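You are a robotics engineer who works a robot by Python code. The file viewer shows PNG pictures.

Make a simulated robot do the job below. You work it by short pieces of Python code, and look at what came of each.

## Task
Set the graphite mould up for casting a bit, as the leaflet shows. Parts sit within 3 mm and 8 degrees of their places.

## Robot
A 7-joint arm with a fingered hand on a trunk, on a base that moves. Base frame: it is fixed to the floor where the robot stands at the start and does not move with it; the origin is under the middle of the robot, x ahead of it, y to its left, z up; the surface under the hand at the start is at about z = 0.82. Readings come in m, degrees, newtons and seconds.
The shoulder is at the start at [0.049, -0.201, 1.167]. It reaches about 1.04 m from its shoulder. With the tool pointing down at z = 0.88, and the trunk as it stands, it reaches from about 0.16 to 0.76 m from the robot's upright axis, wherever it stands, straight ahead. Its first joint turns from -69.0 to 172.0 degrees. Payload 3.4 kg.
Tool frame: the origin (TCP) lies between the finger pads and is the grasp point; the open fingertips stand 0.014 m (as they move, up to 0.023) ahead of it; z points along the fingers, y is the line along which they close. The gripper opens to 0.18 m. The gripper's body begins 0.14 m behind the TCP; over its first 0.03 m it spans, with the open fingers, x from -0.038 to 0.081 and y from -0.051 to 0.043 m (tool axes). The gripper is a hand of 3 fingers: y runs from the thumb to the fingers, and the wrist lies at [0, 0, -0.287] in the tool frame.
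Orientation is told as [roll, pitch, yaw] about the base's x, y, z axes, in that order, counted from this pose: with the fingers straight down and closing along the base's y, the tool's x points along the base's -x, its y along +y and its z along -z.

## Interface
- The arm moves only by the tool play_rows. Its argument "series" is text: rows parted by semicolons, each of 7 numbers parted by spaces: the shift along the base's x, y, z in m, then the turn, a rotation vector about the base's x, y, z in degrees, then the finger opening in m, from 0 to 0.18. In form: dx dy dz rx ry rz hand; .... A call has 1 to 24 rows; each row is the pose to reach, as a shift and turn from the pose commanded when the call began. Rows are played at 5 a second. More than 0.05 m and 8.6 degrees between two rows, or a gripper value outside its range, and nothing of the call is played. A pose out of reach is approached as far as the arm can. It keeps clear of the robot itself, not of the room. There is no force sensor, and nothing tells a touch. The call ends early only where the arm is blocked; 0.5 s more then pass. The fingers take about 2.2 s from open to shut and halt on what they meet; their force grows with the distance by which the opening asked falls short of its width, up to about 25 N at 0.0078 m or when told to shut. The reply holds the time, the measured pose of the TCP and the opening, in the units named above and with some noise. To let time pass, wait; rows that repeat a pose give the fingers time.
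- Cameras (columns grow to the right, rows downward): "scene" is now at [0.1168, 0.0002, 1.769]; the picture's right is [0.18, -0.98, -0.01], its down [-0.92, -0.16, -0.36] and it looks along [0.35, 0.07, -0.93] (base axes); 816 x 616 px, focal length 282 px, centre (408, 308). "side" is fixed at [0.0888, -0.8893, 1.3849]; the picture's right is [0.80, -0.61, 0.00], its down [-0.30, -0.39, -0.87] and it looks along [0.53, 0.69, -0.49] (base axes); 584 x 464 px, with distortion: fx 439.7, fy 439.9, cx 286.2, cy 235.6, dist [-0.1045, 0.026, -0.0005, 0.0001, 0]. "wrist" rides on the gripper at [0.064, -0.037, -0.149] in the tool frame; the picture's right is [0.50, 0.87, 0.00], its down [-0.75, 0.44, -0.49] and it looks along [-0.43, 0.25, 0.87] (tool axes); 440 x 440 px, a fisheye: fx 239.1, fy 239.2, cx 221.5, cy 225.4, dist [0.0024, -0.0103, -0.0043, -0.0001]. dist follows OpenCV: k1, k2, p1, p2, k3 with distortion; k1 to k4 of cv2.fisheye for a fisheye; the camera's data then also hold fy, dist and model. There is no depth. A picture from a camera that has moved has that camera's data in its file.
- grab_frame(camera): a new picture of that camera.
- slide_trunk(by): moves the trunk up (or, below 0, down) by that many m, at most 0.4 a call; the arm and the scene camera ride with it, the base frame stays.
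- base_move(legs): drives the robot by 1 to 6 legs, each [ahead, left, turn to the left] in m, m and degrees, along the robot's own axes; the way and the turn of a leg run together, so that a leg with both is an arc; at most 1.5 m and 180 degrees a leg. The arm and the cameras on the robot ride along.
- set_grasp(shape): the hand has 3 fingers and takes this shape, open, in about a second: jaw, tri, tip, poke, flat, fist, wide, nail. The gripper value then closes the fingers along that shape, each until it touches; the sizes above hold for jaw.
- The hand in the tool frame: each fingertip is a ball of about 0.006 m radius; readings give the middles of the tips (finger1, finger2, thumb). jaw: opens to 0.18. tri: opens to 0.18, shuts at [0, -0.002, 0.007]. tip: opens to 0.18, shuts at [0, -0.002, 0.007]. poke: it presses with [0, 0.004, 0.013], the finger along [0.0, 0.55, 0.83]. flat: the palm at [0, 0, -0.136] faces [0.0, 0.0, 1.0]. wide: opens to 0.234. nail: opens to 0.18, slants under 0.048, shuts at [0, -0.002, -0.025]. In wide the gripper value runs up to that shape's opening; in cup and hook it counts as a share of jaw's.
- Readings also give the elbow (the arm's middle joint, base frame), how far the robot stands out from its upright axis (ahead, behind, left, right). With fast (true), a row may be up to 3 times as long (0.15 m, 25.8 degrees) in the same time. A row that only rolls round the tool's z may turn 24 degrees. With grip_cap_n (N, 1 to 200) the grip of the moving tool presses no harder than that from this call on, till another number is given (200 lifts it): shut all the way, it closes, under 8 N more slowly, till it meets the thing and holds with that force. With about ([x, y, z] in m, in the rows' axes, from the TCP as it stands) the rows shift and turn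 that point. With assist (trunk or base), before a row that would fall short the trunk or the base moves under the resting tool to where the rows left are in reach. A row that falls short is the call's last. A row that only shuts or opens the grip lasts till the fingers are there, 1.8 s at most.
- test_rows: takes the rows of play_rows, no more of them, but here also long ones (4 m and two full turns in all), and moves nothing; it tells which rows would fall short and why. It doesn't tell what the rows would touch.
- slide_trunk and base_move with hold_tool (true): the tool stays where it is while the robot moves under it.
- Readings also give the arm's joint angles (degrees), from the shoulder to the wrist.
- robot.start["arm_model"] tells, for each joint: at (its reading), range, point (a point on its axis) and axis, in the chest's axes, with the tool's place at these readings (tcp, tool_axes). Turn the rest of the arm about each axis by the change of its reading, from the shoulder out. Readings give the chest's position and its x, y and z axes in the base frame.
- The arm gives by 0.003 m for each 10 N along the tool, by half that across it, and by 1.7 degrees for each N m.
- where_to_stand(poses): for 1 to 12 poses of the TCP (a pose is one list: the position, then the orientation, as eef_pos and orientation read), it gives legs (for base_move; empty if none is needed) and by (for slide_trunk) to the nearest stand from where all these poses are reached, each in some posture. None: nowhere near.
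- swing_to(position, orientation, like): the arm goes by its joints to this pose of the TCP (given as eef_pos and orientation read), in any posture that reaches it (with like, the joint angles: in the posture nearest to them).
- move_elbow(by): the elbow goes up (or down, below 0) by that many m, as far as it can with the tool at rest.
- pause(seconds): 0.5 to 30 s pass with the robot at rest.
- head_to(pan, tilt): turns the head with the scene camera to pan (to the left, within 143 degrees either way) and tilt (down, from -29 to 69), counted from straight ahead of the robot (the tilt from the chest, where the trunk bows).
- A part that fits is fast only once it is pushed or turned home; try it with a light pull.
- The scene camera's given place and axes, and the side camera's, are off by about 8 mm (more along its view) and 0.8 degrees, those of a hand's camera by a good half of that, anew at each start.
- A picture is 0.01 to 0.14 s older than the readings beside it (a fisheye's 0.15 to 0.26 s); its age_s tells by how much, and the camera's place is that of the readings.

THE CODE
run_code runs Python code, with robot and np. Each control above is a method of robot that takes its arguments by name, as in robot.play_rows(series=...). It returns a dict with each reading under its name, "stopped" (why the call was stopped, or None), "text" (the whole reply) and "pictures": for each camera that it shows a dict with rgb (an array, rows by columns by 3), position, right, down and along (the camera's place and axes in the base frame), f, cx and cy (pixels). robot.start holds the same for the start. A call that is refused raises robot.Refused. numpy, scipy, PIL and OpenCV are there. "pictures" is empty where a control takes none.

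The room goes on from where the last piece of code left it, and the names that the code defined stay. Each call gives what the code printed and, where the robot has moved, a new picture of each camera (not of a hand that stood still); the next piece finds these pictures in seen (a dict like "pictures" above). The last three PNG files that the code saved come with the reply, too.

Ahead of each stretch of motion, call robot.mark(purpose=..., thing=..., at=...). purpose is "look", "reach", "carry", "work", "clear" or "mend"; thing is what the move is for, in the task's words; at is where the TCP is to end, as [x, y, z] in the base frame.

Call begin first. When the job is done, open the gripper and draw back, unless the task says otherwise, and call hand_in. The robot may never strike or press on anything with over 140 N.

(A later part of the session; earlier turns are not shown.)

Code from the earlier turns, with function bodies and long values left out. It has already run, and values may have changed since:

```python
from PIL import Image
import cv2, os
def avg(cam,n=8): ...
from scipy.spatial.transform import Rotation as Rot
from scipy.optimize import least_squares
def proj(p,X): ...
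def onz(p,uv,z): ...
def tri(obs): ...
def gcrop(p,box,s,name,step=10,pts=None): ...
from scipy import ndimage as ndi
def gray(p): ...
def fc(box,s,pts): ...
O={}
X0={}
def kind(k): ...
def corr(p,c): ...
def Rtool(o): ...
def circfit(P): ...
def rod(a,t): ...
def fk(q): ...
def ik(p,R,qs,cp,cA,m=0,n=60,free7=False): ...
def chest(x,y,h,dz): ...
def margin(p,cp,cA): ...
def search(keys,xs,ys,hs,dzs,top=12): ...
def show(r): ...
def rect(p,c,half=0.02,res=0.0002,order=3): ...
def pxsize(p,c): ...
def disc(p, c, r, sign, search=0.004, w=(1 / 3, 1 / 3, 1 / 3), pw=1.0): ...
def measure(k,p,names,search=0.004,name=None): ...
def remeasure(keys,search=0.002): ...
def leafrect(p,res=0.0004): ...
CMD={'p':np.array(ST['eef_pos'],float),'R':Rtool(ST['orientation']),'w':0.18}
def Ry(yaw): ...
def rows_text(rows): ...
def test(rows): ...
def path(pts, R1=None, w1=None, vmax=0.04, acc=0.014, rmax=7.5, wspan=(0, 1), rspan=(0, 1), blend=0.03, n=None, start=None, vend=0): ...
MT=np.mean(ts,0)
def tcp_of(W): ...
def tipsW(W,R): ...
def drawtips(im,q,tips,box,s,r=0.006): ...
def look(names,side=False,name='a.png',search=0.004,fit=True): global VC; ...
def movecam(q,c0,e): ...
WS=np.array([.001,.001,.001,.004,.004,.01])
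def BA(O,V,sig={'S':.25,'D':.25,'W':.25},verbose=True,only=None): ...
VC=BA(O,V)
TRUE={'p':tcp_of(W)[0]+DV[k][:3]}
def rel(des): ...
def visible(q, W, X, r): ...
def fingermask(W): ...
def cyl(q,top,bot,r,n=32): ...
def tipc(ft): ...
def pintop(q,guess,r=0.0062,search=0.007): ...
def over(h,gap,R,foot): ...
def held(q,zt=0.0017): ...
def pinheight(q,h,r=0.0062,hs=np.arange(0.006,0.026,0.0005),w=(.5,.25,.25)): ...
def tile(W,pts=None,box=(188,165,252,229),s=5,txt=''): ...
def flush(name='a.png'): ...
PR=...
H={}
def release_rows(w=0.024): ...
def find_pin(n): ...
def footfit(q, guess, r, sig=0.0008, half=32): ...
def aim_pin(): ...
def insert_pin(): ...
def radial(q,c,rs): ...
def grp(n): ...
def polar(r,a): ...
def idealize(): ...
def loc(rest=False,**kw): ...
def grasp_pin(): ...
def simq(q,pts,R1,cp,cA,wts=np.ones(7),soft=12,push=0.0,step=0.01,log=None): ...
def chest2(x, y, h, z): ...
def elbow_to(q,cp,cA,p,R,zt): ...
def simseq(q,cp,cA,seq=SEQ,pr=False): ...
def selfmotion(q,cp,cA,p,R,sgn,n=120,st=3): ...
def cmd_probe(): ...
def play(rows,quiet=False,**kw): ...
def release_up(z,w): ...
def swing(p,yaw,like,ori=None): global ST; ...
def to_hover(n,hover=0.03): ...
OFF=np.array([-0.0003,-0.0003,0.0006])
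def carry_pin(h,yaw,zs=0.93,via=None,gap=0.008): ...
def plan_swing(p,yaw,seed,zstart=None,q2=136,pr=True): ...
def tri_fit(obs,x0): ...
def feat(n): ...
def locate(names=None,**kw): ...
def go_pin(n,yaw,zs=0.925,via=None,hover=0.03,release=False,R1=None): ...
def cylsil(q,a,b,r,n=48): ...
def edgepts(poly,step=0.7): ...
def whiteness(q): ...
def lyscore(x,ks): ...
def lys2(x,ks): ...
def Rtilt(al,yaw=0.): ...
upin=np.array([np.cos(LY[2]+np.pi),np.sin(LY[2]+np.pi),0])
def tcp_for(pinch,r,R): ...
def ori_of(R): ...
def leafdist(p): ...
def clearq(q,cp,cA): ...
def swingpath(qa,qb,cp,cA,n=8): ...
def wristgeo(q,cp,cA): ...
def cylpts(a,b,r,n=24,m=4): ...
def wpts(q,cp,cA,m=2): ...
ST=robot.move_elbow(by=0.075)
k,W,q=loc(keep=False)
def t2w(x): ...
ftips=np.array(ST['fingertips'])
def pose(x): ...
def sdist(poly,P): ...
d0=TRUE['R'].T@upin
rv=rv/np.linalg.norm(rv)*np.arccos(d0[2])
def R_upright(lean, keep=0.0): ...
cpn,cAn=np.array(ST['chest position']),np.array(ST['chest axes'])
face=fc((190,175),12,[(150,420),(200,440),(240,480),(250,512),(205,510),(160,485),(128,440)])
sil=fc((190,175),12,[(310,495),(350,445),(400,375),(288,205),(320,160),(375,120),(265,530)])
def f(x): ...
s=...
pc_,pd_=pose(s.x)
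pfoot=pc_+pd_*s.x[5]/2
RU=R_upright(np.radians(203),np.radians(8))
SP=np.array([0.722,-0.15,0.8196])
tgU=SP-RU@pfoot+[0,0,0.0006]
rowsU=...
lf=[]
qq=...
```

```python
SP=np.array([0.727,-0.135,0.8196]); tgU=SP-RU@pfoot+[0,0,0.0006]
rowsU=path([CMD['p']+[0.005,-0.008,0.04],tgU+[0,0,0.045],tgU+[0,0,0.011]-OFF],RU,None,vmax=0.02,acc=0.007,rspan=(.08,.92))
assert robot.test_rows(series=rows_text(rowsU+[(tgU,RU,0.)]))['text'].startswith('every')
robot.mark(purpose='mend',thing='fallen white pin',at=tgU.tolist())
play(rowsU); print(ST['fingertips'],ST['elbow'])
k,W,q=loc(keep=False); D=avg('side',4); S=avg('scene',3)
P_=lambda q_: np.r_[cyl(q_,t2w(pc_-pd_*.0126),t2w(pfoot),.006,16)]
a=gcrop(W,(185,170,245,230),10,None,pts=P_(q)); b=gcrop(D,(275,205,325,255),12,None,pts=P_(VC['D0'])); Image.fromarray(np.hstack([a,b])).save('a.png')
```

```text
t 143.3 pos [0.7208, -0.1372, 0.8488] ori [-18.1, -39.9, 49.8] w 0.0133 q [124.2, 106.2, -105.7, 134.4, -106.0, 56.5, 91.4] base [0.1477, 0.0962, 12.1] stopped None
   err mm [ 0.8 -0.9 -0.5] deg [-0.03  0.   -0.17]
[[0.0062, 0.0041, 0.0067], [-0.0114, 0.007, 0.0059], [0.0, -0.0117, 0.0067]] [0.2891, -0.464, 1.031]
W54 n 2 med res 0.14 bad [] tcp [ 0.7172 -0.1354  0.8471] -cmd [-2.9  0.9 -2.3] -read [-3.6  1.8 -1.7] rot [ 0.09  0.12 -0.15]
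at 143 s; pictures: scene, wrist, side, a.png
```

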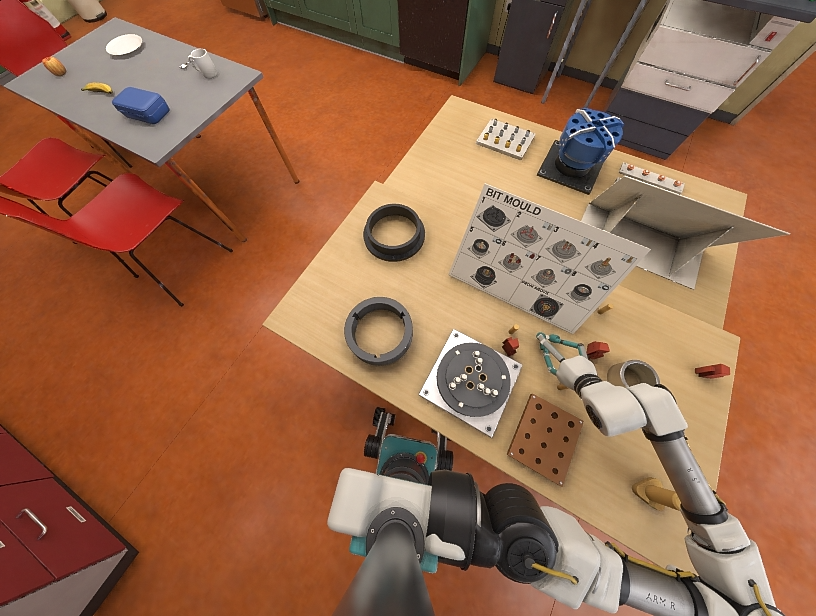

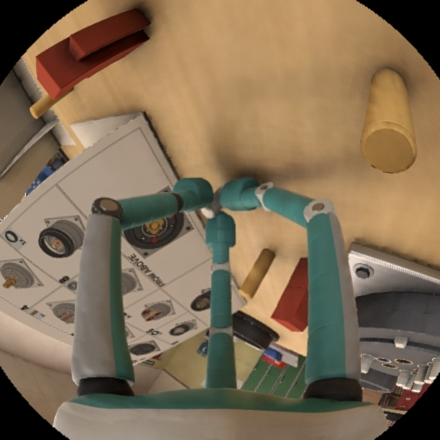

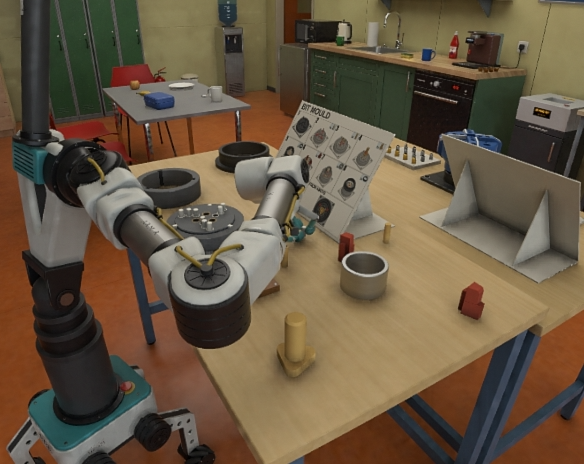

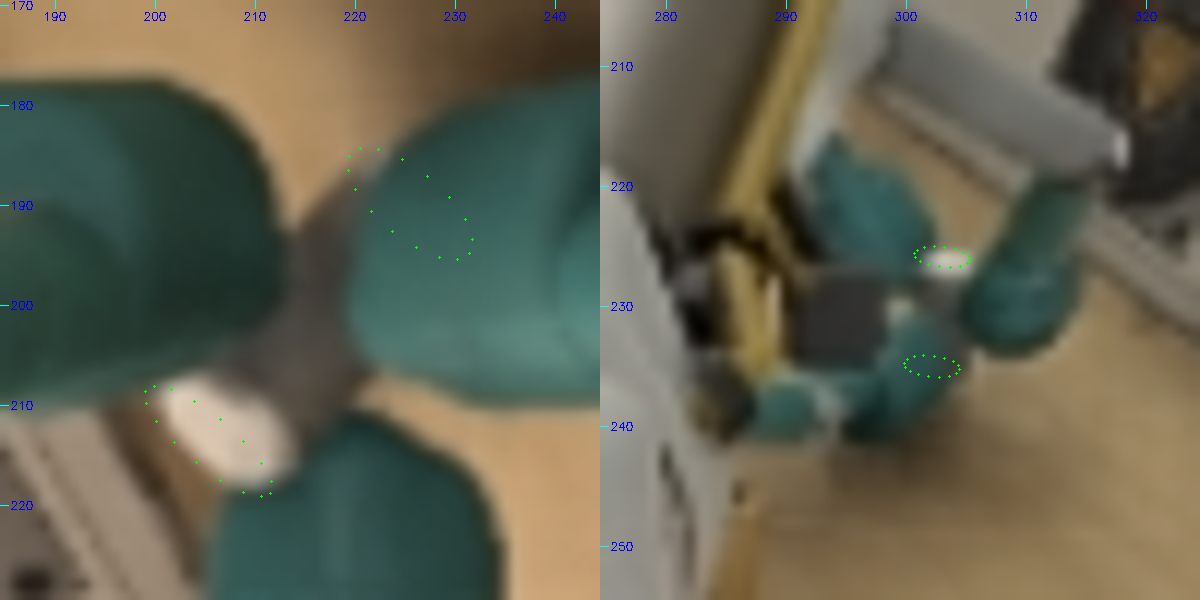

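```python
R=CMD['R']; p=CMD['p'].copy(); dz=0.8383-ST['eef_pos'][2]
pe=p+[0,0,dz]
rows=[(p+[0,0,dz*f_],R,0.0) for f_ in (.25,.6,.88,1)]+[(pe,R,0.0155),(pe+[0,0,.002],R,0.02),(pe+[0,0,.005],R,0.026)]
play(rows); print(ST['fingertips'])
k,W,q=loc(keep=False); D=avg('side',4)
a=gcrop(W,(175,160,255,240),7.5,None); b=gcrop(D,(275,205,325,255),12,None); Image.fromarray(np.hstack([a,b])).save('a.png')
```

```text
t 145.2 pos [0.7194, -0.1362, 0.8437] ori [-18.1, -39.9, 49.8] w 0.024 q [123.4, 106.2, -106.0, 134.5, -106.7, 55.7, 91.7] base [0.1477, 0.0962, 12.1] stopped None
   err mm [-0.6  0.1 -0.1] deg [-0.03  0.   -0.17]
[[0.0139, 0.008, 0.0062], [-0.0164, 0.0101, 0.007], [0.0001, -0.0182, 0.0076]]
W55 n 0 med res None bad [] tcp [ 0.7169 -0.1369  0.8418] -cmd [-3.1 -0.6 -2.1] -read [-2.5 -0.7 -1.9] rot [ 0.1  -0.13  0.39]
at 145 s; pictures: scene, wrist, side, a.png
```

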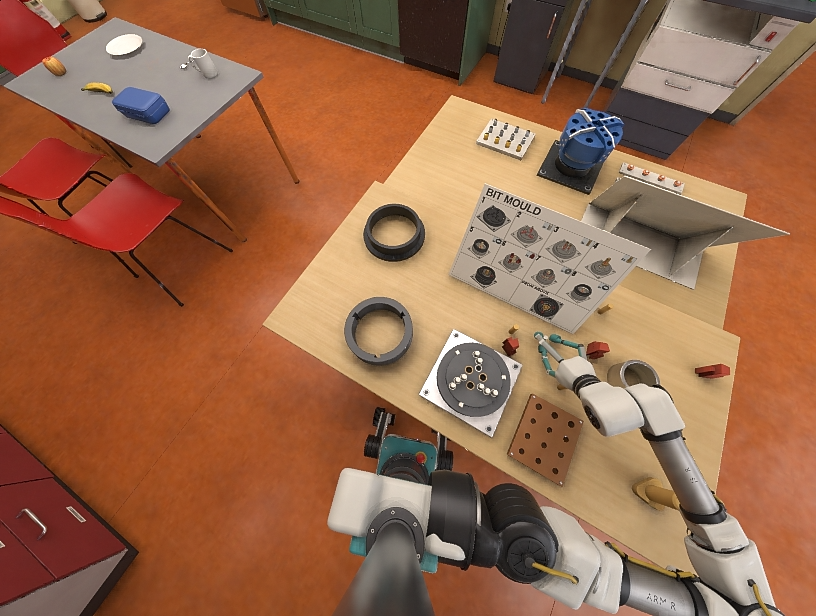

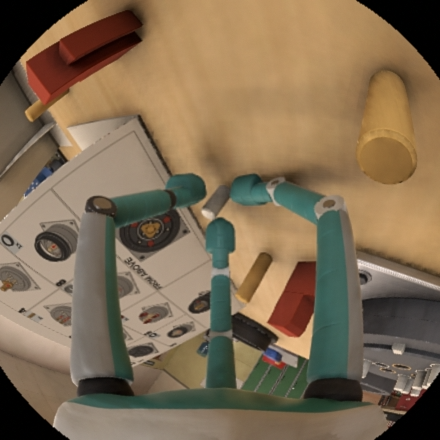

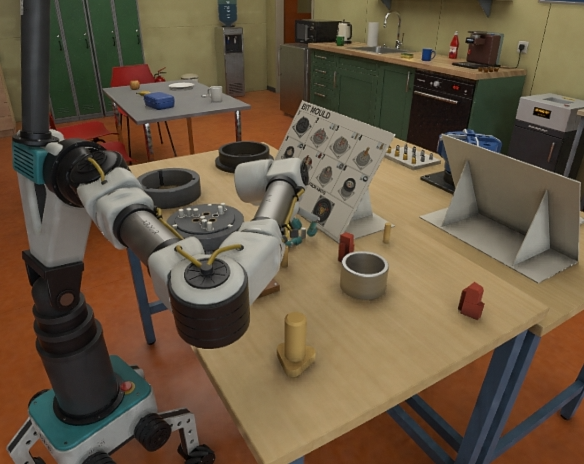

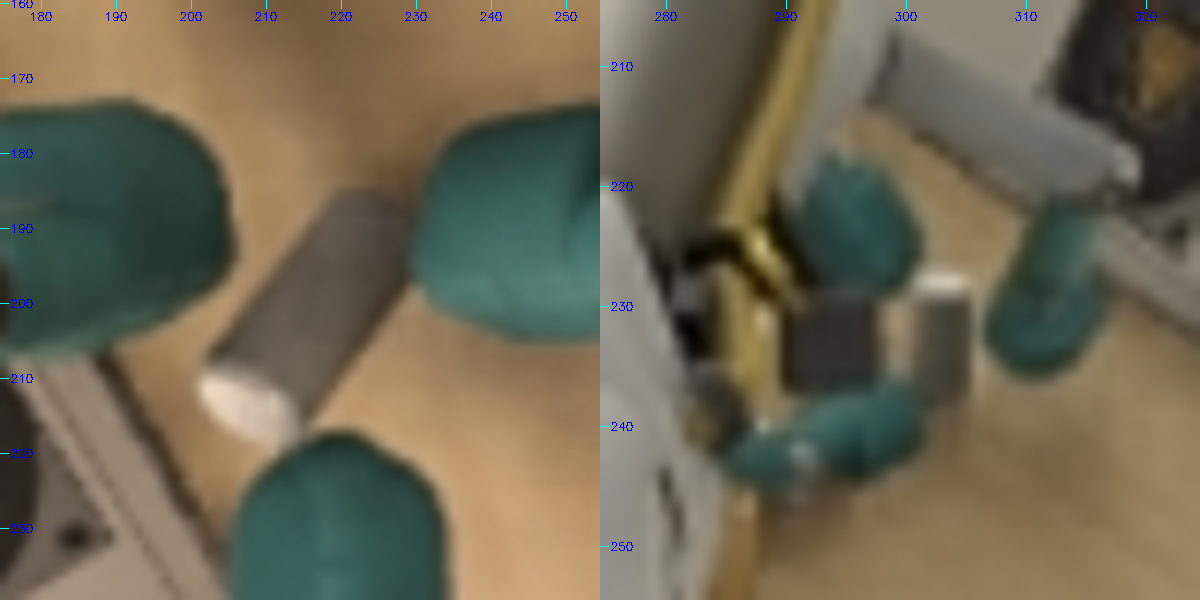

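```python
t_=tri([(q,fc((175,160),7.5,[(250,410)])[0]),(VC['D0'],fc((275,205),12,[(340,281)])[0])]); print(t_,onz(q,fc((175,160),7.5,[(250,410)]),0.845),onz(VC['D0'],fc((275,205),12,[(340,281)]),0.845))
X0['w3']=np.r_[onz(VC['D0'],fc((275,205),12,[(340,281)]),0.845)[0][:2]*.3+.7*onz(q,fc((175,160),7.5,[(250,410)]),0.845)[0][:2],0.845]; O['w3']={}
p=CMD['p'].copy(); tg=X0['w3']+[0,0,0.032]-OFF
rows=path([p+[0,0,0.035]],None,0.032,vmax=0.02,acc=0.008,vend=0.008)[:-1]
rows+=path([tg+[0,0,0.004],tg],Ry(50),0.032,start=rows[-1],vmax=0.01)
for r_ in rows: print(r_[0].round(3),(r_[0]+r_[1]@[.019,.011,.007]).round(3)[2],end='; ')
assert robot.test_rows(series=rows_text(rows))['text'].startswith('every')
robot.mark(purpose='mend',thing='fallen white pin',at=(X0['w3']+[0,0,.002]).tolist())
play(rows); H['thing']='white pin'
try:
    k,W,q=loc(skip=('w3',)); c,sc=disc(q,X0['w3'],.0062,1,0.007,PR['w']['w'],.5); print(c,sc); X0['w3']=c
    find_pin('w3')
finally: flush()
```

```text
[ 0.7318 -0.1272  0.8437] [[ 0.7295 -0.1295  0.845 ]] [[ 0.7304 -0.1287  0.845 ]]
[ 0.72  -0.136  0.847] 0.827; [ 0.72  -0.136  0.857] 0.837; [ 0.72  -0.136  0.87 ] 0.85; [ 0.721 -0.135  0.871] 0.852; [ 0.723 -0.134  0.873] 0.855; [ 0.724 -0.133  0.874] 0.858; [ 0.726 -0.132  0.876] 0.861; [ 0.727 -0.131  0.877] 0.865; [ 0.729 -0.13   0.879] 0.869; [ 0.73  -0.129  0.878] 0.87; [ 0.73  -0.129  0.876] 0.869; t 147.9 pos [0.7295, -0.1287, 0.8764] ori [0.1, -0.2, 49.9] w 0.0307 q [121.7, 70.9, -98.2, 103.0, -82.2, 97.8, 84.3] base [0.1477, 0.0962, 12.1] stopped None
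   err mm [-0.6  0.3  0. ] deg [ 0.22 -0.05 -0.1 ]
W56 n 9 med res 0.12 bad [] tcp [ 0.7291 -0.1274  0.8752] -cmd [-1.   1.6 -1.2] -read [-0.4  1.3 -1.2] rot [ 0.74 -0.77  0.03]
[ 0.7306 -0.1293  0.845 ] 4.96980094909668
W57 n 9 med res 0.12 bad [] tcp [ 0.7291 -0.1273  0.8754] -cmd [-1.   1.6 -1. ] -read [-0.4  1.4 -1. ] rot [ 0.73 -0.79  0.04]
 pin w3 off map [0. 0. 0.] score 4.8
at 148 s; pictures: scene, wrist, side, a.png
```

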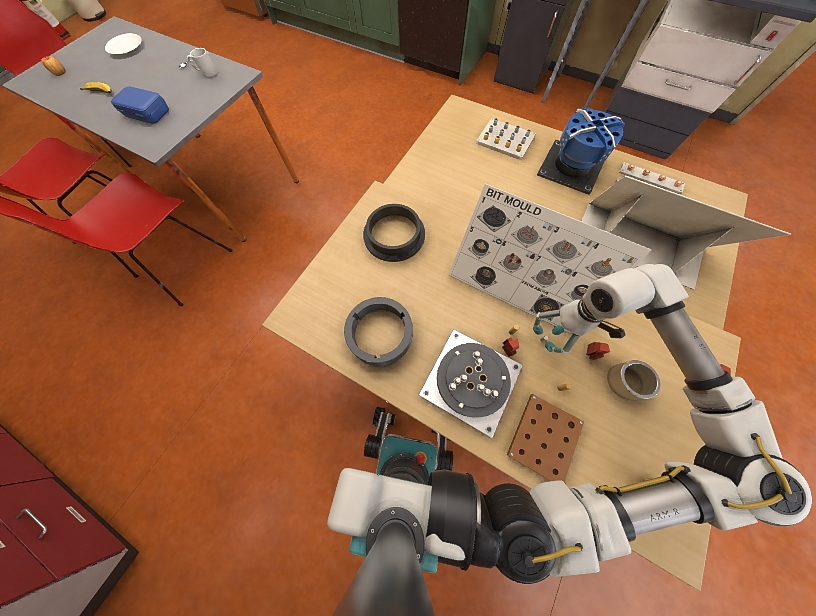

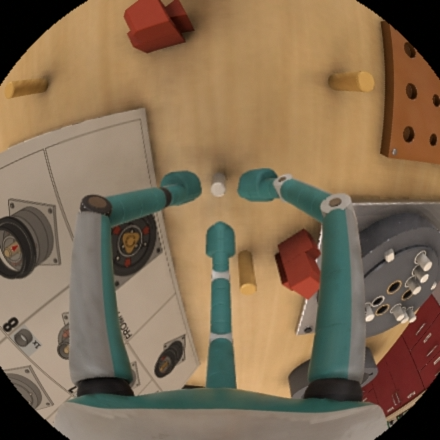

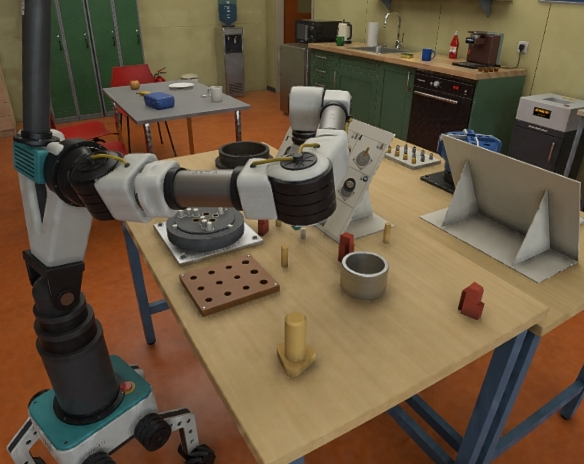

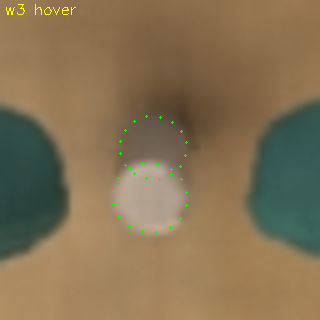

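```python
TRUE['p'][:2]=[0.7291,-0.1288]; TRUE['R']=CMD['R']
_p=play
try:
    robot.mark(purpose='reach',thing='white pin',at=(X0['w3']+[0,0,.002]).tolist())
    def play(rows,quiet=False,**kw): return _p(rows,quiet=quiet,**{'grip_cap_n':7,**kw})
    grasp_pin(); play=_p
    carry_pin('a0',46,zs=0.938); aim_pin(); insert_pin()
finally: play=_p; flush()
```

```text
W58 n 7 med res 0.12 bad [] tcp [ 0.7311 -0.1291  0.8448] -cmd [-0.7  1.1 -1.8] -read [-0.1  1.5 -0.6] rot [ 0.08  0.19 -0.  ]
 grip w 0.0104 tips [1.8 0.1] top [ 0.8  1.  -0.2] old foot [ 0.3  0.2 24.8] score 7.9
 q [121.4, 55.3, -89.6, 127.8, -72.2, 95.8, 129.4] elbow [0.5661, -0.3229, 1.1433]
W59 n 4 med res 0.1 bad [] tcp [0.5619 0.0275 0.9042] -cmd [-2.1 -1.4  2.2] -read [-1.1 -1.   2.8] rot [ 0.3   0.27 -0.06]
 top [ 0.   1.4 -0.2] foot prior [ 0.5  0.5 24.8] fit [ 0.8  0.3 24.8] edge 4.4 foot-hole [-2.  -1.3  9.6]
W60 n 4 med res 0.13 bad [] tcp [0.564  0.0291 0.8885] -cmd [-2.  -1.1  0.4] -read [-2.6 -1.3 -0. ] rot [ 0.14  0.19 -0.07]
 in: top [ 0.1  1.5 -0.2] top-hole [-0.1  1.6 18.8] z err 0.4 tips z [0.0064 0.0073 0.0066]
at 155 s; pictures: scene, wrist, side, a.png
```

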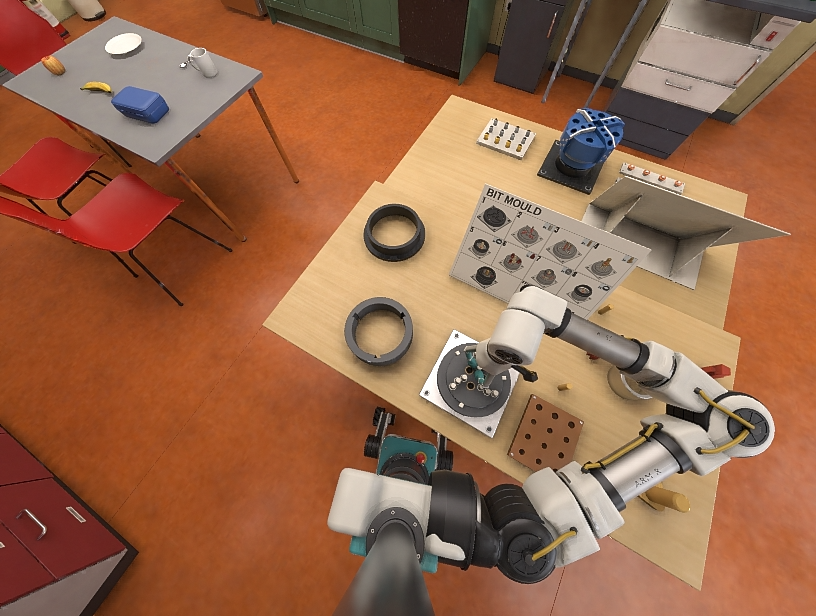

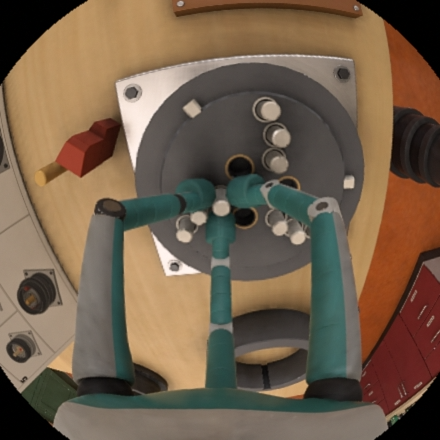

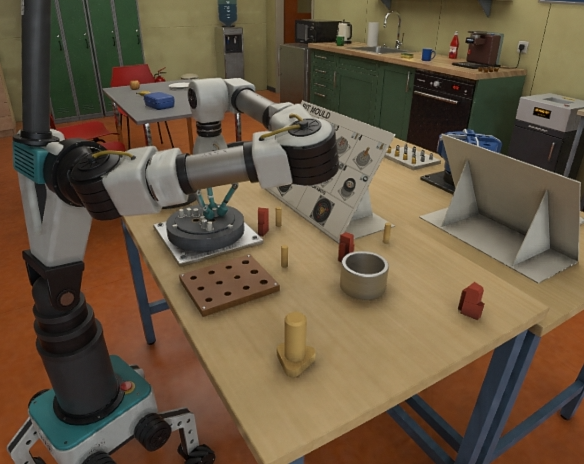

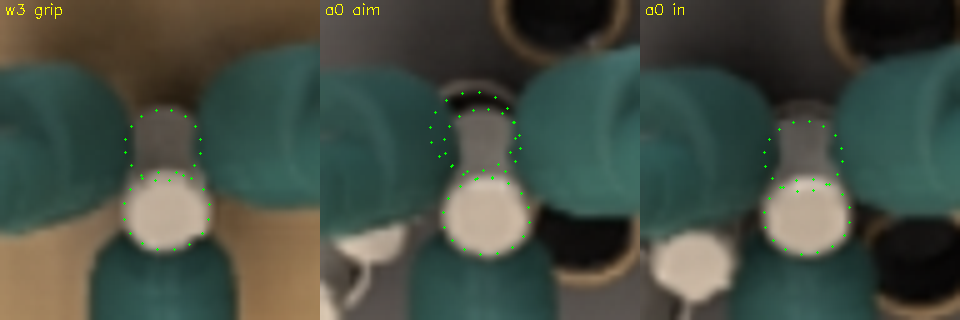

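```python
PR['g'].update(r=0.0079,L=0.051,ins=0.0115)
OFF=np.array([-0.0012,-0.0004,0.0006])
def footfit(q,guess,r,sig=0.0012,half=40):
    d=(q['position']-guess)[:2]; d/=np.linalg.norm(d); a0=np.arctan2(d[1],d[0]); th=a0+np.radians(np.linspace(-half,half,17)); N=np.c_[np.cos(th),np.sin(th),0*th]
    g=q['f32'][:,:,0]; rs=np.arange(-0.003,0.0031,0.0001); E=[]
    for nn in N:
        uv=proj(q,guess+np.outer(r+rs,nn)); pr=ndi.map_coordinates(g,[uv[:,1],uv[:,0]],order=3); gr=-np.gradient(pr); i=gr.argmax(); E.append((rs[i],gr[i]))
    E=np.array(E); w=np.clip(E[:,1]/np.median(E[:,1]),0,1)
    s=least_squares(lambda x: np.r_[w*(N[:,:2]@x-E[:,0])/0.0004,x/np.array(sig)],np.zeros(2),loss='soft_l1',x_scale=1e-3)
    return guess+np.r_[s.x,0],np.median(E[:,1])
try:
    go_pin('g0',60,zs=0.935,release=True); find_pin('g0'); grasp_pin()
    carry_pin('gbc',83,zs=0.955); aim_pin()
finally: flush()
gcrop(TRUE['W'],(190,160,250,225),10,'b.png')
```

```text
q [115.6, 91.0, -82.5, 119.5, -80.3, 107.7, 72.1] elbow [0.3822, -0.4508, 1.0759] 13
W61 n 10 med res 0.07 bad [] tcp [ 0.6103 -0.2066  0.9007] -cmd [-1.2  0.3  0.9] -read [-1.   0.2  1.3] rot [ 0.08  0.15 -0.18]
 pin g0 off map [ 1.4 -0.3  0. ] score 1.4
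Traceback (most recent call last):
  File "code65", line 13, in <module>
    go_pin('g0',60,zs=0.935,release=True); find_pin('g0'); grasp_pin()
                                           ~~~~~~~~^^^^^^
  File "code32", line 37, in find_pin
    assert sc>3.5 and np.linalg.norm(c-X0[n])<0.0035,'pin not where expected'
           ^^^^^^^^^^^^^^^^^^^^^^^^^^^^^^^^^^^^^^^^^
AssertionError: pin not where expected
at 159 s; pictures: scene, wrist, side, a.png
```

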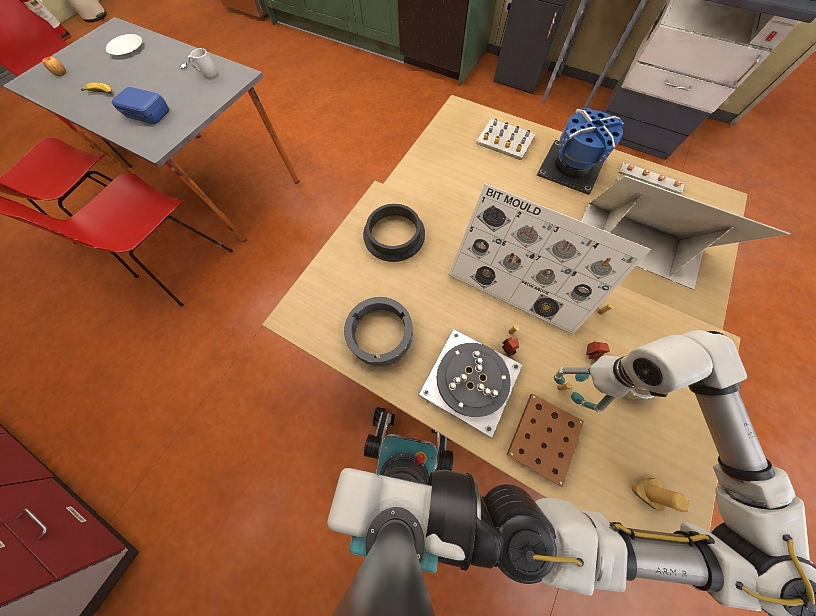

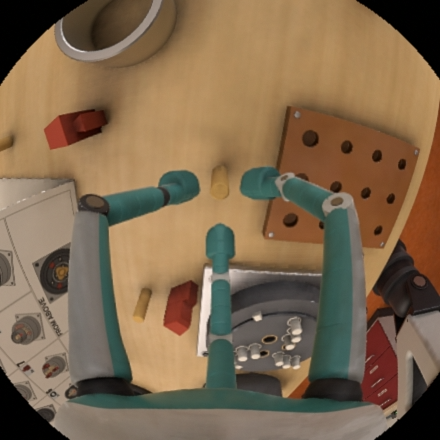

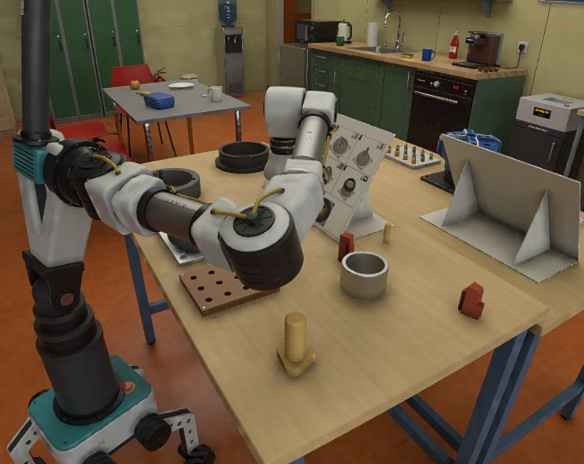

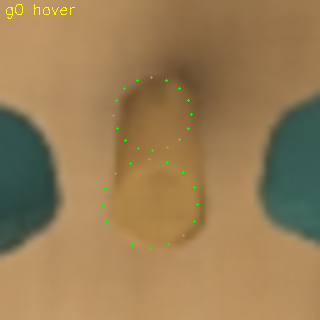

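```python
PR['g']['w']=(0.9,0,-1.5)
_feat2=feat
def feat(n): return (0.0079,1,(0.9,0,-1.5),.5) if grp(n)=='gtop' else _feat2(n)
try:
    find_pin('g0'); assert np.linalg.norm(H['pin']-X0['g0'])<0.0012
    grasp_pin()
    carry_pin('gbc',83,zs=0.955); aim_pin()
finally: flush()
gcrop(TRUE['W'],(190,160,250,225),10,'b.png')
```

```text
W62 n 11 med res 0.11 bad [] tcp [ 0.6103 -0.2069  0.9012] -cmd [-1.1  0.   1.4] -read [-1.  -0.1  1.8] rot [ 0.05  0.05 -0.24]
 pin g0 off map [ 0.  -0.9  0. ] score 2.8
Traceback (most recent call last):
  File "code66", line 6, in <module>
    find_pin('g0'); assert np.linalg.norm(H['pin']-X0['g0'])<0.0012
    ~~~~~~~~^^^^^^
  File "code32", line 37, in find_pin
    assert sc>3.5 and np.linalg.norm(c-X0[n])<0.0035,'pin not where expected'
           ^^^^^^^^^^^^^^^^^^^^^^^^^^^^^^^^^^^^^^^^^
AssertionError: pin not where expected
at 159 s; pictures: a.png
```

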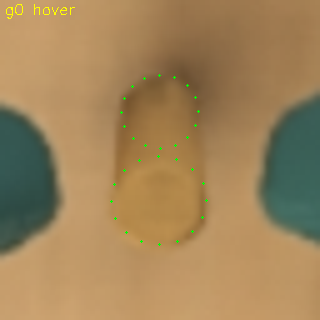

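```python
def find_pin(n):
    P=PR[n[0]]; k,W,q=loc(skip=(n,)); g=ndi.gaussian_filter(-whiteness(q),.6); best=[]
    for dx in np.arange(-.004,.0041,.00025):
        for dy in np.arange(-.004,.0041,.00025):
            c=X0[n]+[dx,dy,0]; Pp,N=edgepts(cylsil(q,c-[0,0,.0007],c-[0,0,P['L']-.0007],P['r'],24),1.5); f=lambda P_: ndi.map_coordinates(g,[P_[:,1],P_[:,0]],order=1)
            best.append((((f(Pp-1.2*N[:,:2])-f(Pp+1.2*N[:,:2]))*N[:,2]).sum()/N[:,2].sum(),dx,dy))
    sc,dx,dy=max(best); c=X0[n]+[dx,dy,0]; print(' pin',n,'off map',((c-X0[n])*1000).round(1),'score',round(sc,3))
    tile(W,cyl(q,c,c-[0,0,P['L']],P['r'],16),box=(188,150,252,214),txt=n+' hover')
    assert sc>0.03 and np.linalg.norm(c-X0[n])<0.0035,'pin not where expected'
    H['pin']=c; H['n']=n
try:
    find_pin('g0'); assert np.linalg.norm(H['pin']-X0['g0'])<0.0012
    grasp_pin()
    carry_pin('gbc',83,zs=0.955); aim_pin()
finally: flush()
gcrop(TRUE['W'],(190,160,250,225),10,'b.png')
```

```text
W63 n 11 med res 0.11 bad [] tcp [ 0.6103 -0.2069  0.9012] -cmd [-1.1  0.   1.4] -read [-1.  -0.1  1.8] rot [ 0.05  0.04 -0.24]
 pin g0 off map [0. 0. 0.] score 0.079
W64 n 13 med res 0.12 bad [] tcp [ 0.6103 -0.2082  0.8688] -cmd [-1.3 -0.1 -0.4] -read [0.  0.6 0.6] rot [ 0.09  0.13 -0.25]
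 grip w 0.0131 tips [0.6 0.1] top [-1.7  2.  -1.6] old foot [-0.7  0.4 49.4] score 4.3
 q [114.4, 51.2, -74.8, 133.2, -67.9, 102.1, 104.7] elbow [0.5869, -0.3022, 1.1322]
W65 n 6 med res 0.06 bad [] tcp [0.5109 0.0341 0.928 ] -cmd [-1.6 -0.1  1.3] -read [-1.6 -0.6  2.1] rot [ 0.15  0.28 -0.36]
 top [-2.   1.8 -1.6] foot prior [-1.1  1.  49.4] fit [-0.1  0.2 49.4] edge 4.7 foot-hole [ 0.1 -0.6  8.8]
at 165 s; pictures: scene, wrist, side, a.png, b.png
```

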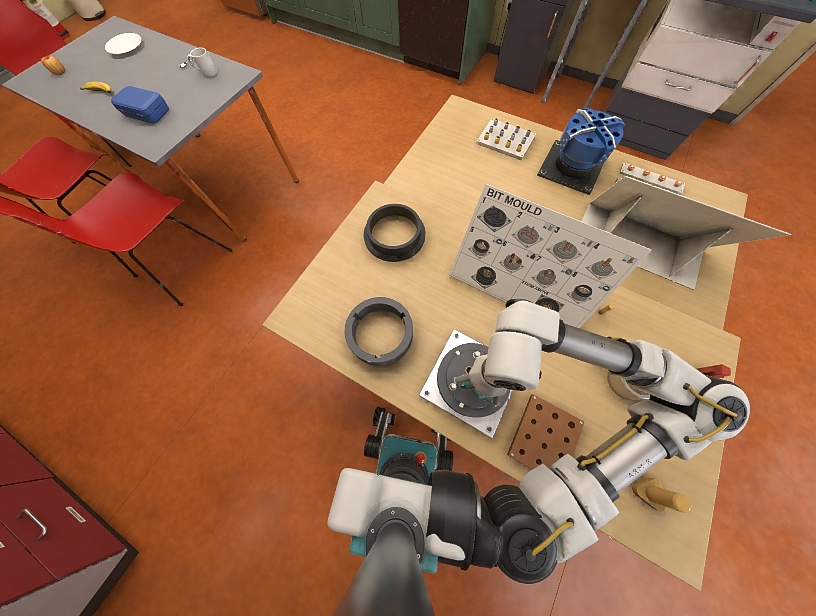

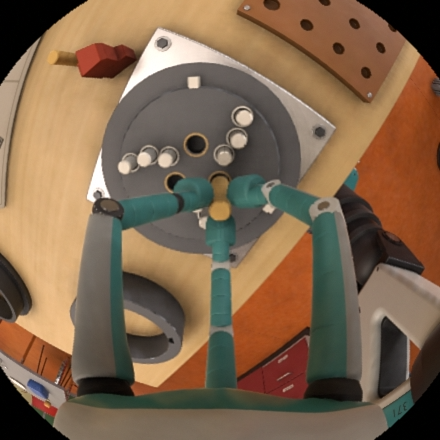

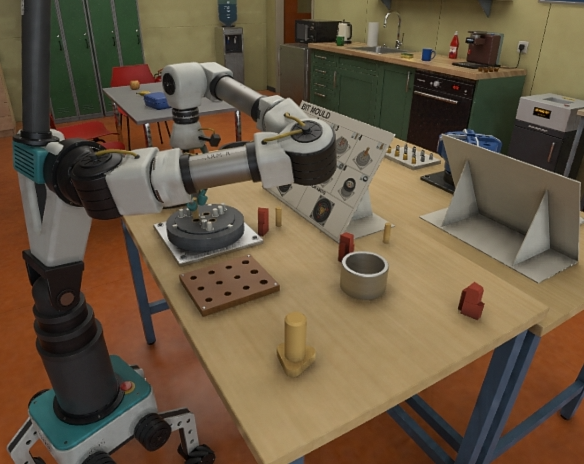

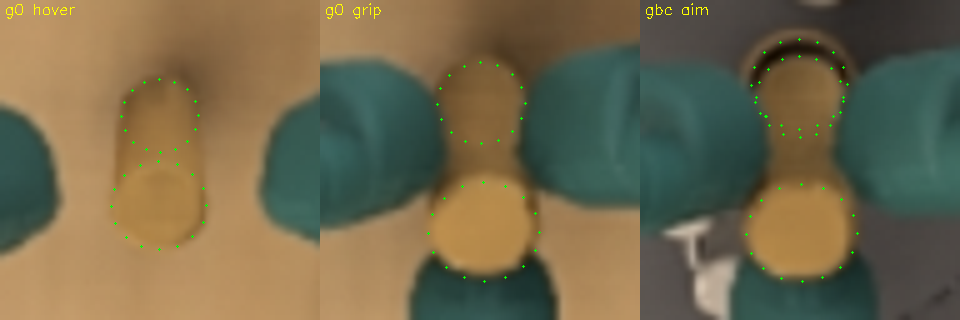

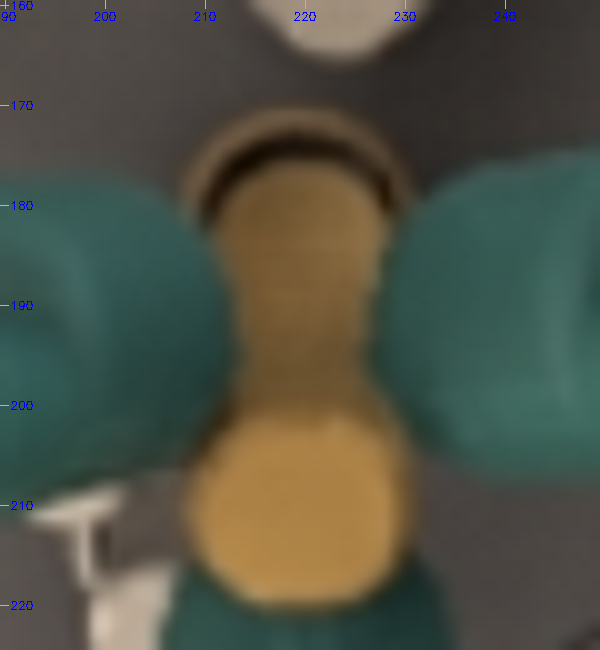

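```python
PR['g']['w']=(1,0,-0.6)
def retop():
    P=PR[H['n'][0]]; q=TRUE['q']; top,sc=disc(q,TRUE['pp']+TRUE['R']@[0,0,H['zt']],P['r'],1,0.007,P['w'],.5); H['top']=TRUE['R'].T@(top-TRUE['pp']); print(H['top']*1000,sc)
retop()
try:
    insert_pin()
    go_pin('g1',95,zs=0.945,release=True); find_pin('g1'); grasp_pin()
    carry_pin('gab',83,zs=0.957); aim_pin()
finally: flush()
```

```text
[-1.7001  1.2785 -1.6086] 6.547178268432617
W66 n 6 med res 0.05 bad [] tcp [0.511  0.0348 0.9086] -cmd [-1.5  0.   0.8] -read [-1.6  0.4  1.2] rot [ 0.29  0.23 -0.37]
 in: top [-1.7  1.3 -1.6] top-hole [-0.5  1.7 40.3] z err -0.3 tips z [0.0069 0.0069 0.0073]
 q [107.7, 59.1, -78.7, 103.7, -83.8, 104.5, 52.7] elbow [0.5614, -0.3398, 1.0992] 12
W67 n 8 med res 0.12 bad [] tcp [ 0.7178 -0.0366  0.9007] -cmd [-2.3 -0.1  0.9] -read [-1.7  0.5  2.1] rot [ 0.21  0.42 -0.23]
 pin g1 off map [-1.  0.  0.] score 0.072
W68 n 4 med res 0.23 bad [] tcp [ 0.7165 -0.0386  0.8644] -cmd [-4.4 -1.2 -5.2] -read [-3.4 -0.7 -5.2] rot [-0.53  0.18 -0.66]
 grip w 0.0121 tips [1.3 0.2] top [ 1.8 -0.1 -6. ] old foot [-1.9 -1.8 45. ] score 5.4
 q [118.3, 50.0, -82.7, 127.2, -70.3, 98.9, 98.4] elbow [0.5908, -0.2926, 1.1471]
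W69 n 7 med res 0.13 bad [] tcp [0.5474 0.0511 0.9218] -cmd [-1.3 -0.2 -0.5] -read [-1.1  0.5 -0.3] rot [ 0.24  0.45 -0.03]
 top [ 1.8  0.3 -6. ] foot prior [-0.4 -1.1 45. ] fit [ 1.3  0.5 45. ] edge 3.7 foot-hole [-2.2 -1.2  6.9]
Traceback (most recent call last):
  File "code68", line 9, in <module>
    carry_pin('gab',83,zs=0.957); aim_pin()
                                  ~~~~~~~^^
  File "code32", line 74, in aim_pin
    else: assert np.linalg.norm((H['foot']-tt)[:2])<0.0015,'foot not found'
                 ^^^^^^^^^^^^^^^^^^^^^^^^^^^^^^^^^^^^^^^^^
AssertionError: foot not found
at 176 s; pictures: scene, wrist, side, a.png
```

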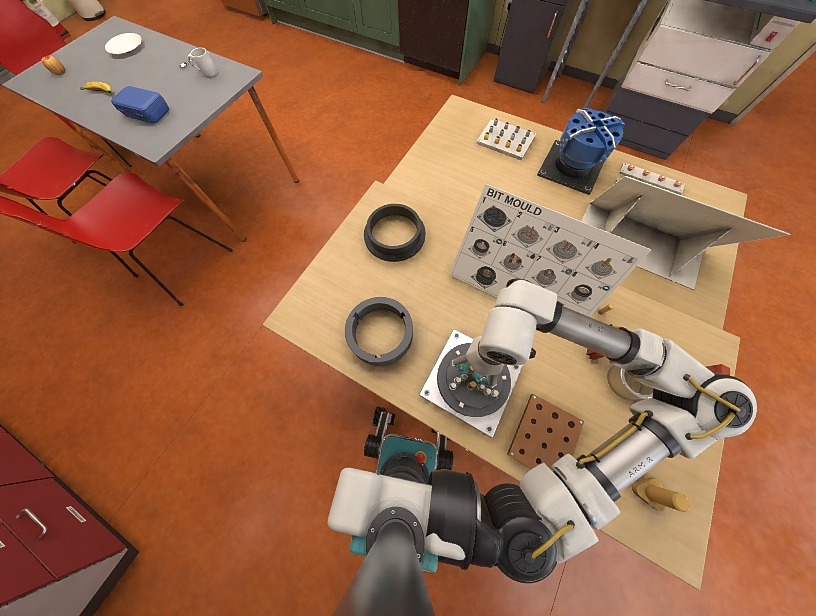

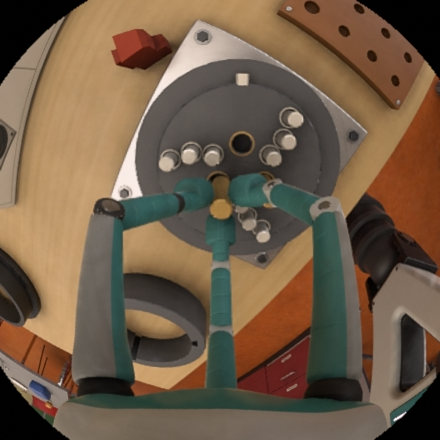

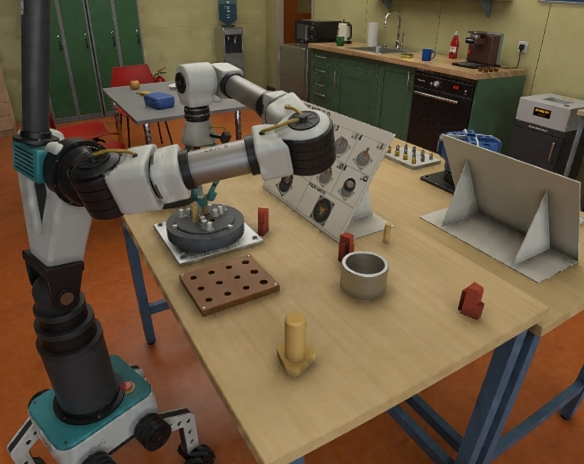

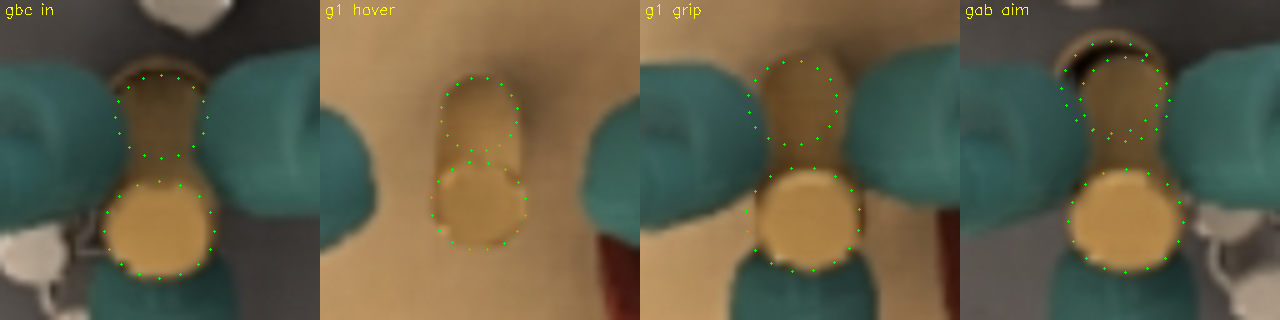

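```python
def loc(rest=False,**kw):
    WS[2]=0.0008 if rest else 0.003
    k,W,q=locate(**kw); TRUE['pp']=TRUE['p'].copy()
    zr=0.5*(ST['eef_pos'][2]+0.0003)+0.5*(CMD['p'][2]+0.0003)
    TRUE['p']=np.r_[TRUE['p'][:2],(TRUE['p'][2]+zr)/2 if rest and abs(TRUE['p'][2]-zr)<0.002 else zr]
    return k,W,q
H['zt']=-0.0011; H['foot']=np.array([0.0,0.0012,0.0498]); retop()
try:
    aim_pin()
    assert np.linalg.norm(H['foot'][:2]-H['top'][:2])<0.003
    P=PR['g']; tg=rel(over('gab',-P['ins'],TRUE['R'],H['foot'])); print((tg-CMD['p'])*1000)
    play([(np.r_[tg[:2],CMD['p'][2]+0.0005],CMD['R'],0.0)]+[(np.r_[tg[:2],CMD['p'][2]+(tg[2]-CMD['p'][2])*f_],CMD['R'],0.0) for f_ in (.15,.5,.85,1)],quiet=True)
    k,W,q=loc(keep=False,skip=('gab',)); t0_=H['top'].copy(); retop(); print('top-hole',(TRUE['pp']+TRUE['R']@H['top']-X0['gab'])*1000)
    tile(W,None,txt='in')
finally: flush()
```

```text
[-0.3744  1.4568 -1.0866] 7.0182037353515625
W70 n 7 med res 0.13 bad [] tcp [0.5474 0.0511 0.9219] -cmd [-1.3 -0.2 -0.4] -read [-1.1  0.5 -0.2] rot [ 0.25  0.44 -0.03]
 top [-0.4  1.5 -1.1] foot prior [ 0.   1.2 49.8] fit [ 0.1  0.8 49.8] edge 3.5 foot-hole [-2.5  0.1  2.2]
[  2.5141  -0.1055 -14.3207]
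W71 n 7 med res 0.14 bad [] tcp [0.5501 0.0508 0.9093] -cmd [-1.1 -0.4  1.4] -read [ 0.3 -1.   2. ] rot [ 0.22  0.41 -0.02]
[-0.3809  1.407  -1.0882] 6.856512546539307
top-hole [ 0.1169  0.1492 40.5388]
at 177 s; pictures: scene, wrist, side, a.png
```

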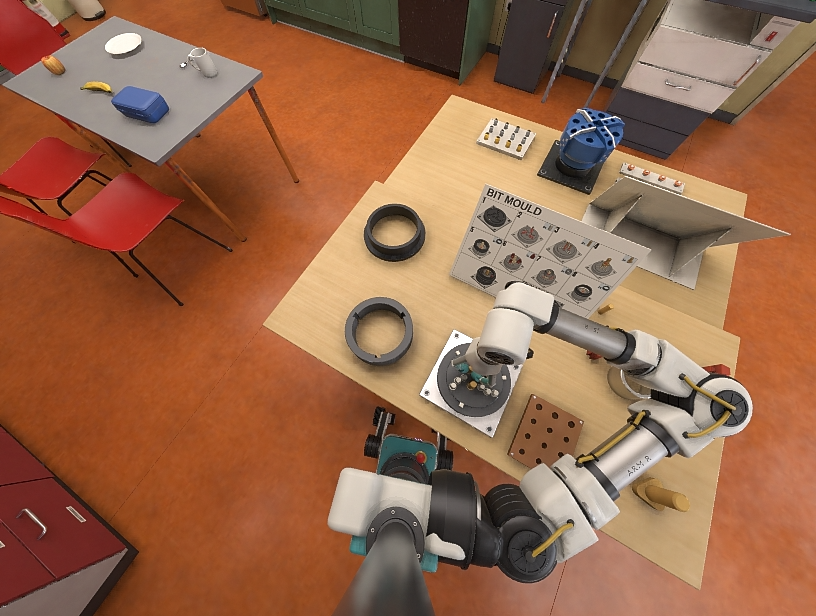

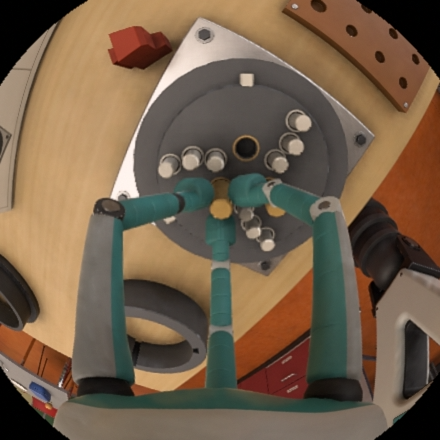

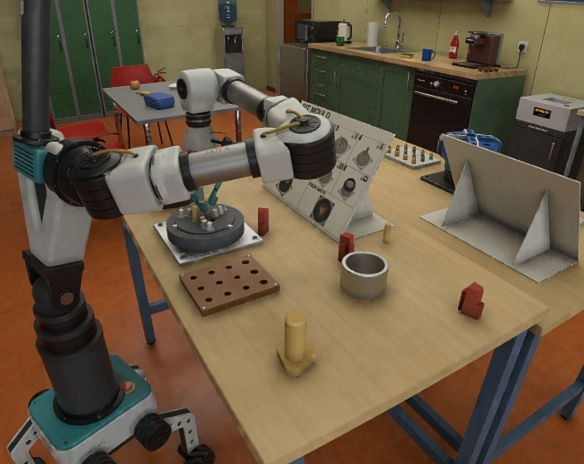

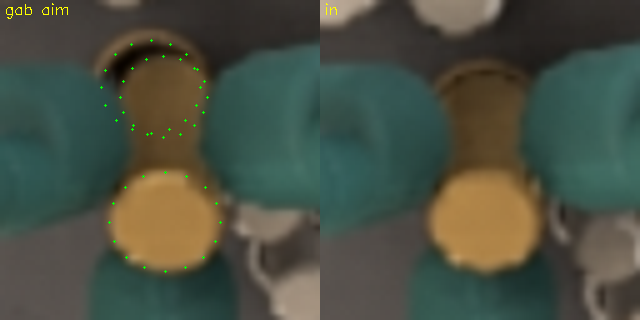

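```python
def handpts(p,R,w):
    r=w/2+0.0063; o=[]
    for a in np.radians([30,150,270]):
        d=np.array([np.cos(a),np.sin(a),0]); ch=[d*.036+[0,0,-.14],d*(0.05+r*.33)+[0,0,-.055],d*r+[0,0,.007]]
        for A,B,rad in ((ch[0],ch[1],.012),(ch[1],ch[2],.009)): o+=[np.r_[A+(B-A)*t,rad] for t in np.linspace(0,1,7)]
    o+=[[0,0,z,.051] for z in (-.15,-.17,-.19)]+[[0,0,z,.04] for z in (-.22,-.26,-.29)]+[[.072,-.042,-.158,.024]]
    o=np.array(o); return p+o[:,:3]@R.T,o[:,3]
def handleaf(p,R,w):
    P_,r=handpts(p,R,w); return min(leafdist(a)-b for a,b in zip(P_,r))
lean=np.radians(-105); RG=Rot.from_rotvec(np.cross([0,0,1.],[np.cos(lean),np.sin(lean),0])*np.radians(10)).as_matrix()@Ry(0)
print(RG[:,2])
AIMG=np.array([-0.0005,0.0006,0.007])
tgG=X0['g2']+[0,0,-0.008]-RG@AIMG
for dz in (0,0.03,0.06,0.09): print(dz,round(handleaf(tgG+[0,0,dz],RG,0.036),3),round(handleaf(X0['g2']+[0,0,dz],Ry(0),0.036),3))
p=CMD['p']; st=(p,CMD['R'],H['rel'])
rowsG=release_rows(H['rel'])+path([np.r_[p[:2],0.945],[0.73,-0.31,0.94],tgG+[-0.005,-0.035,0.05],tgG+[0,0,0.028]-OFF],RG,0.036,vmax=0.045,acc=0.011,blend=[.022,.07,.03],start=st,rspan=(.15,.85),wspan=(.15,.6))
print(len(rowsG),[round(handleaf(*r_),3) for r_ in rowsG[8:]]); test(rowsG)
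cpn,cAn=np.array(ST['chest position']),np.array(ST['chest axes']); qq=np.array(ST['joint angles']); lf=[]
for r_ in rowsG[1:]: qq,e=simq(qq,[r_[0]],r_[1],cpn,cAn,soft=25); lf.append(round(min(leafdist(p) for p in wpts(qq,cpn,cAn,4)),3))
print(qq.round(0),lf[8:])
```

```text
[ 0.0449  0.1677 -0.9848]
0 0.028 0.001
0.03 0.031 0.004
0.06 0.033 0.011
0.09 0.028 0.012
21 [np.float64(0.159), np.float64(0.141), np.float64(0.126), np.float64(0.116), np.float64(0.101), np.float64(0.083), np.float64(0.061), np.float64(0.053), np.float64(0.06), np.float64(0.058), np.float64(0.042), np.float64(0.033), np.float64(0.03)]
every row is in reach
fingertips at the last pose, as now bent (base frame): [[0.876, -0.268, 0.89], [0.896, -0.269, 0.891], [0.887, -0.286, 0.888]]
[116.  66. -93.  57. -81.  97.  95.] [np.float64(0.217), np.float64(0.216), np.float64(0.228), np.float64(0.229), np.float64(0.21), np.float64(0.185), np.float64(0.162), np.float64(0.145), np.float64(0.126), np.float64(0.109), np.float64(0.1), np.float64(0.097)]
at 177 s; pictures: scene, wrist, side
```

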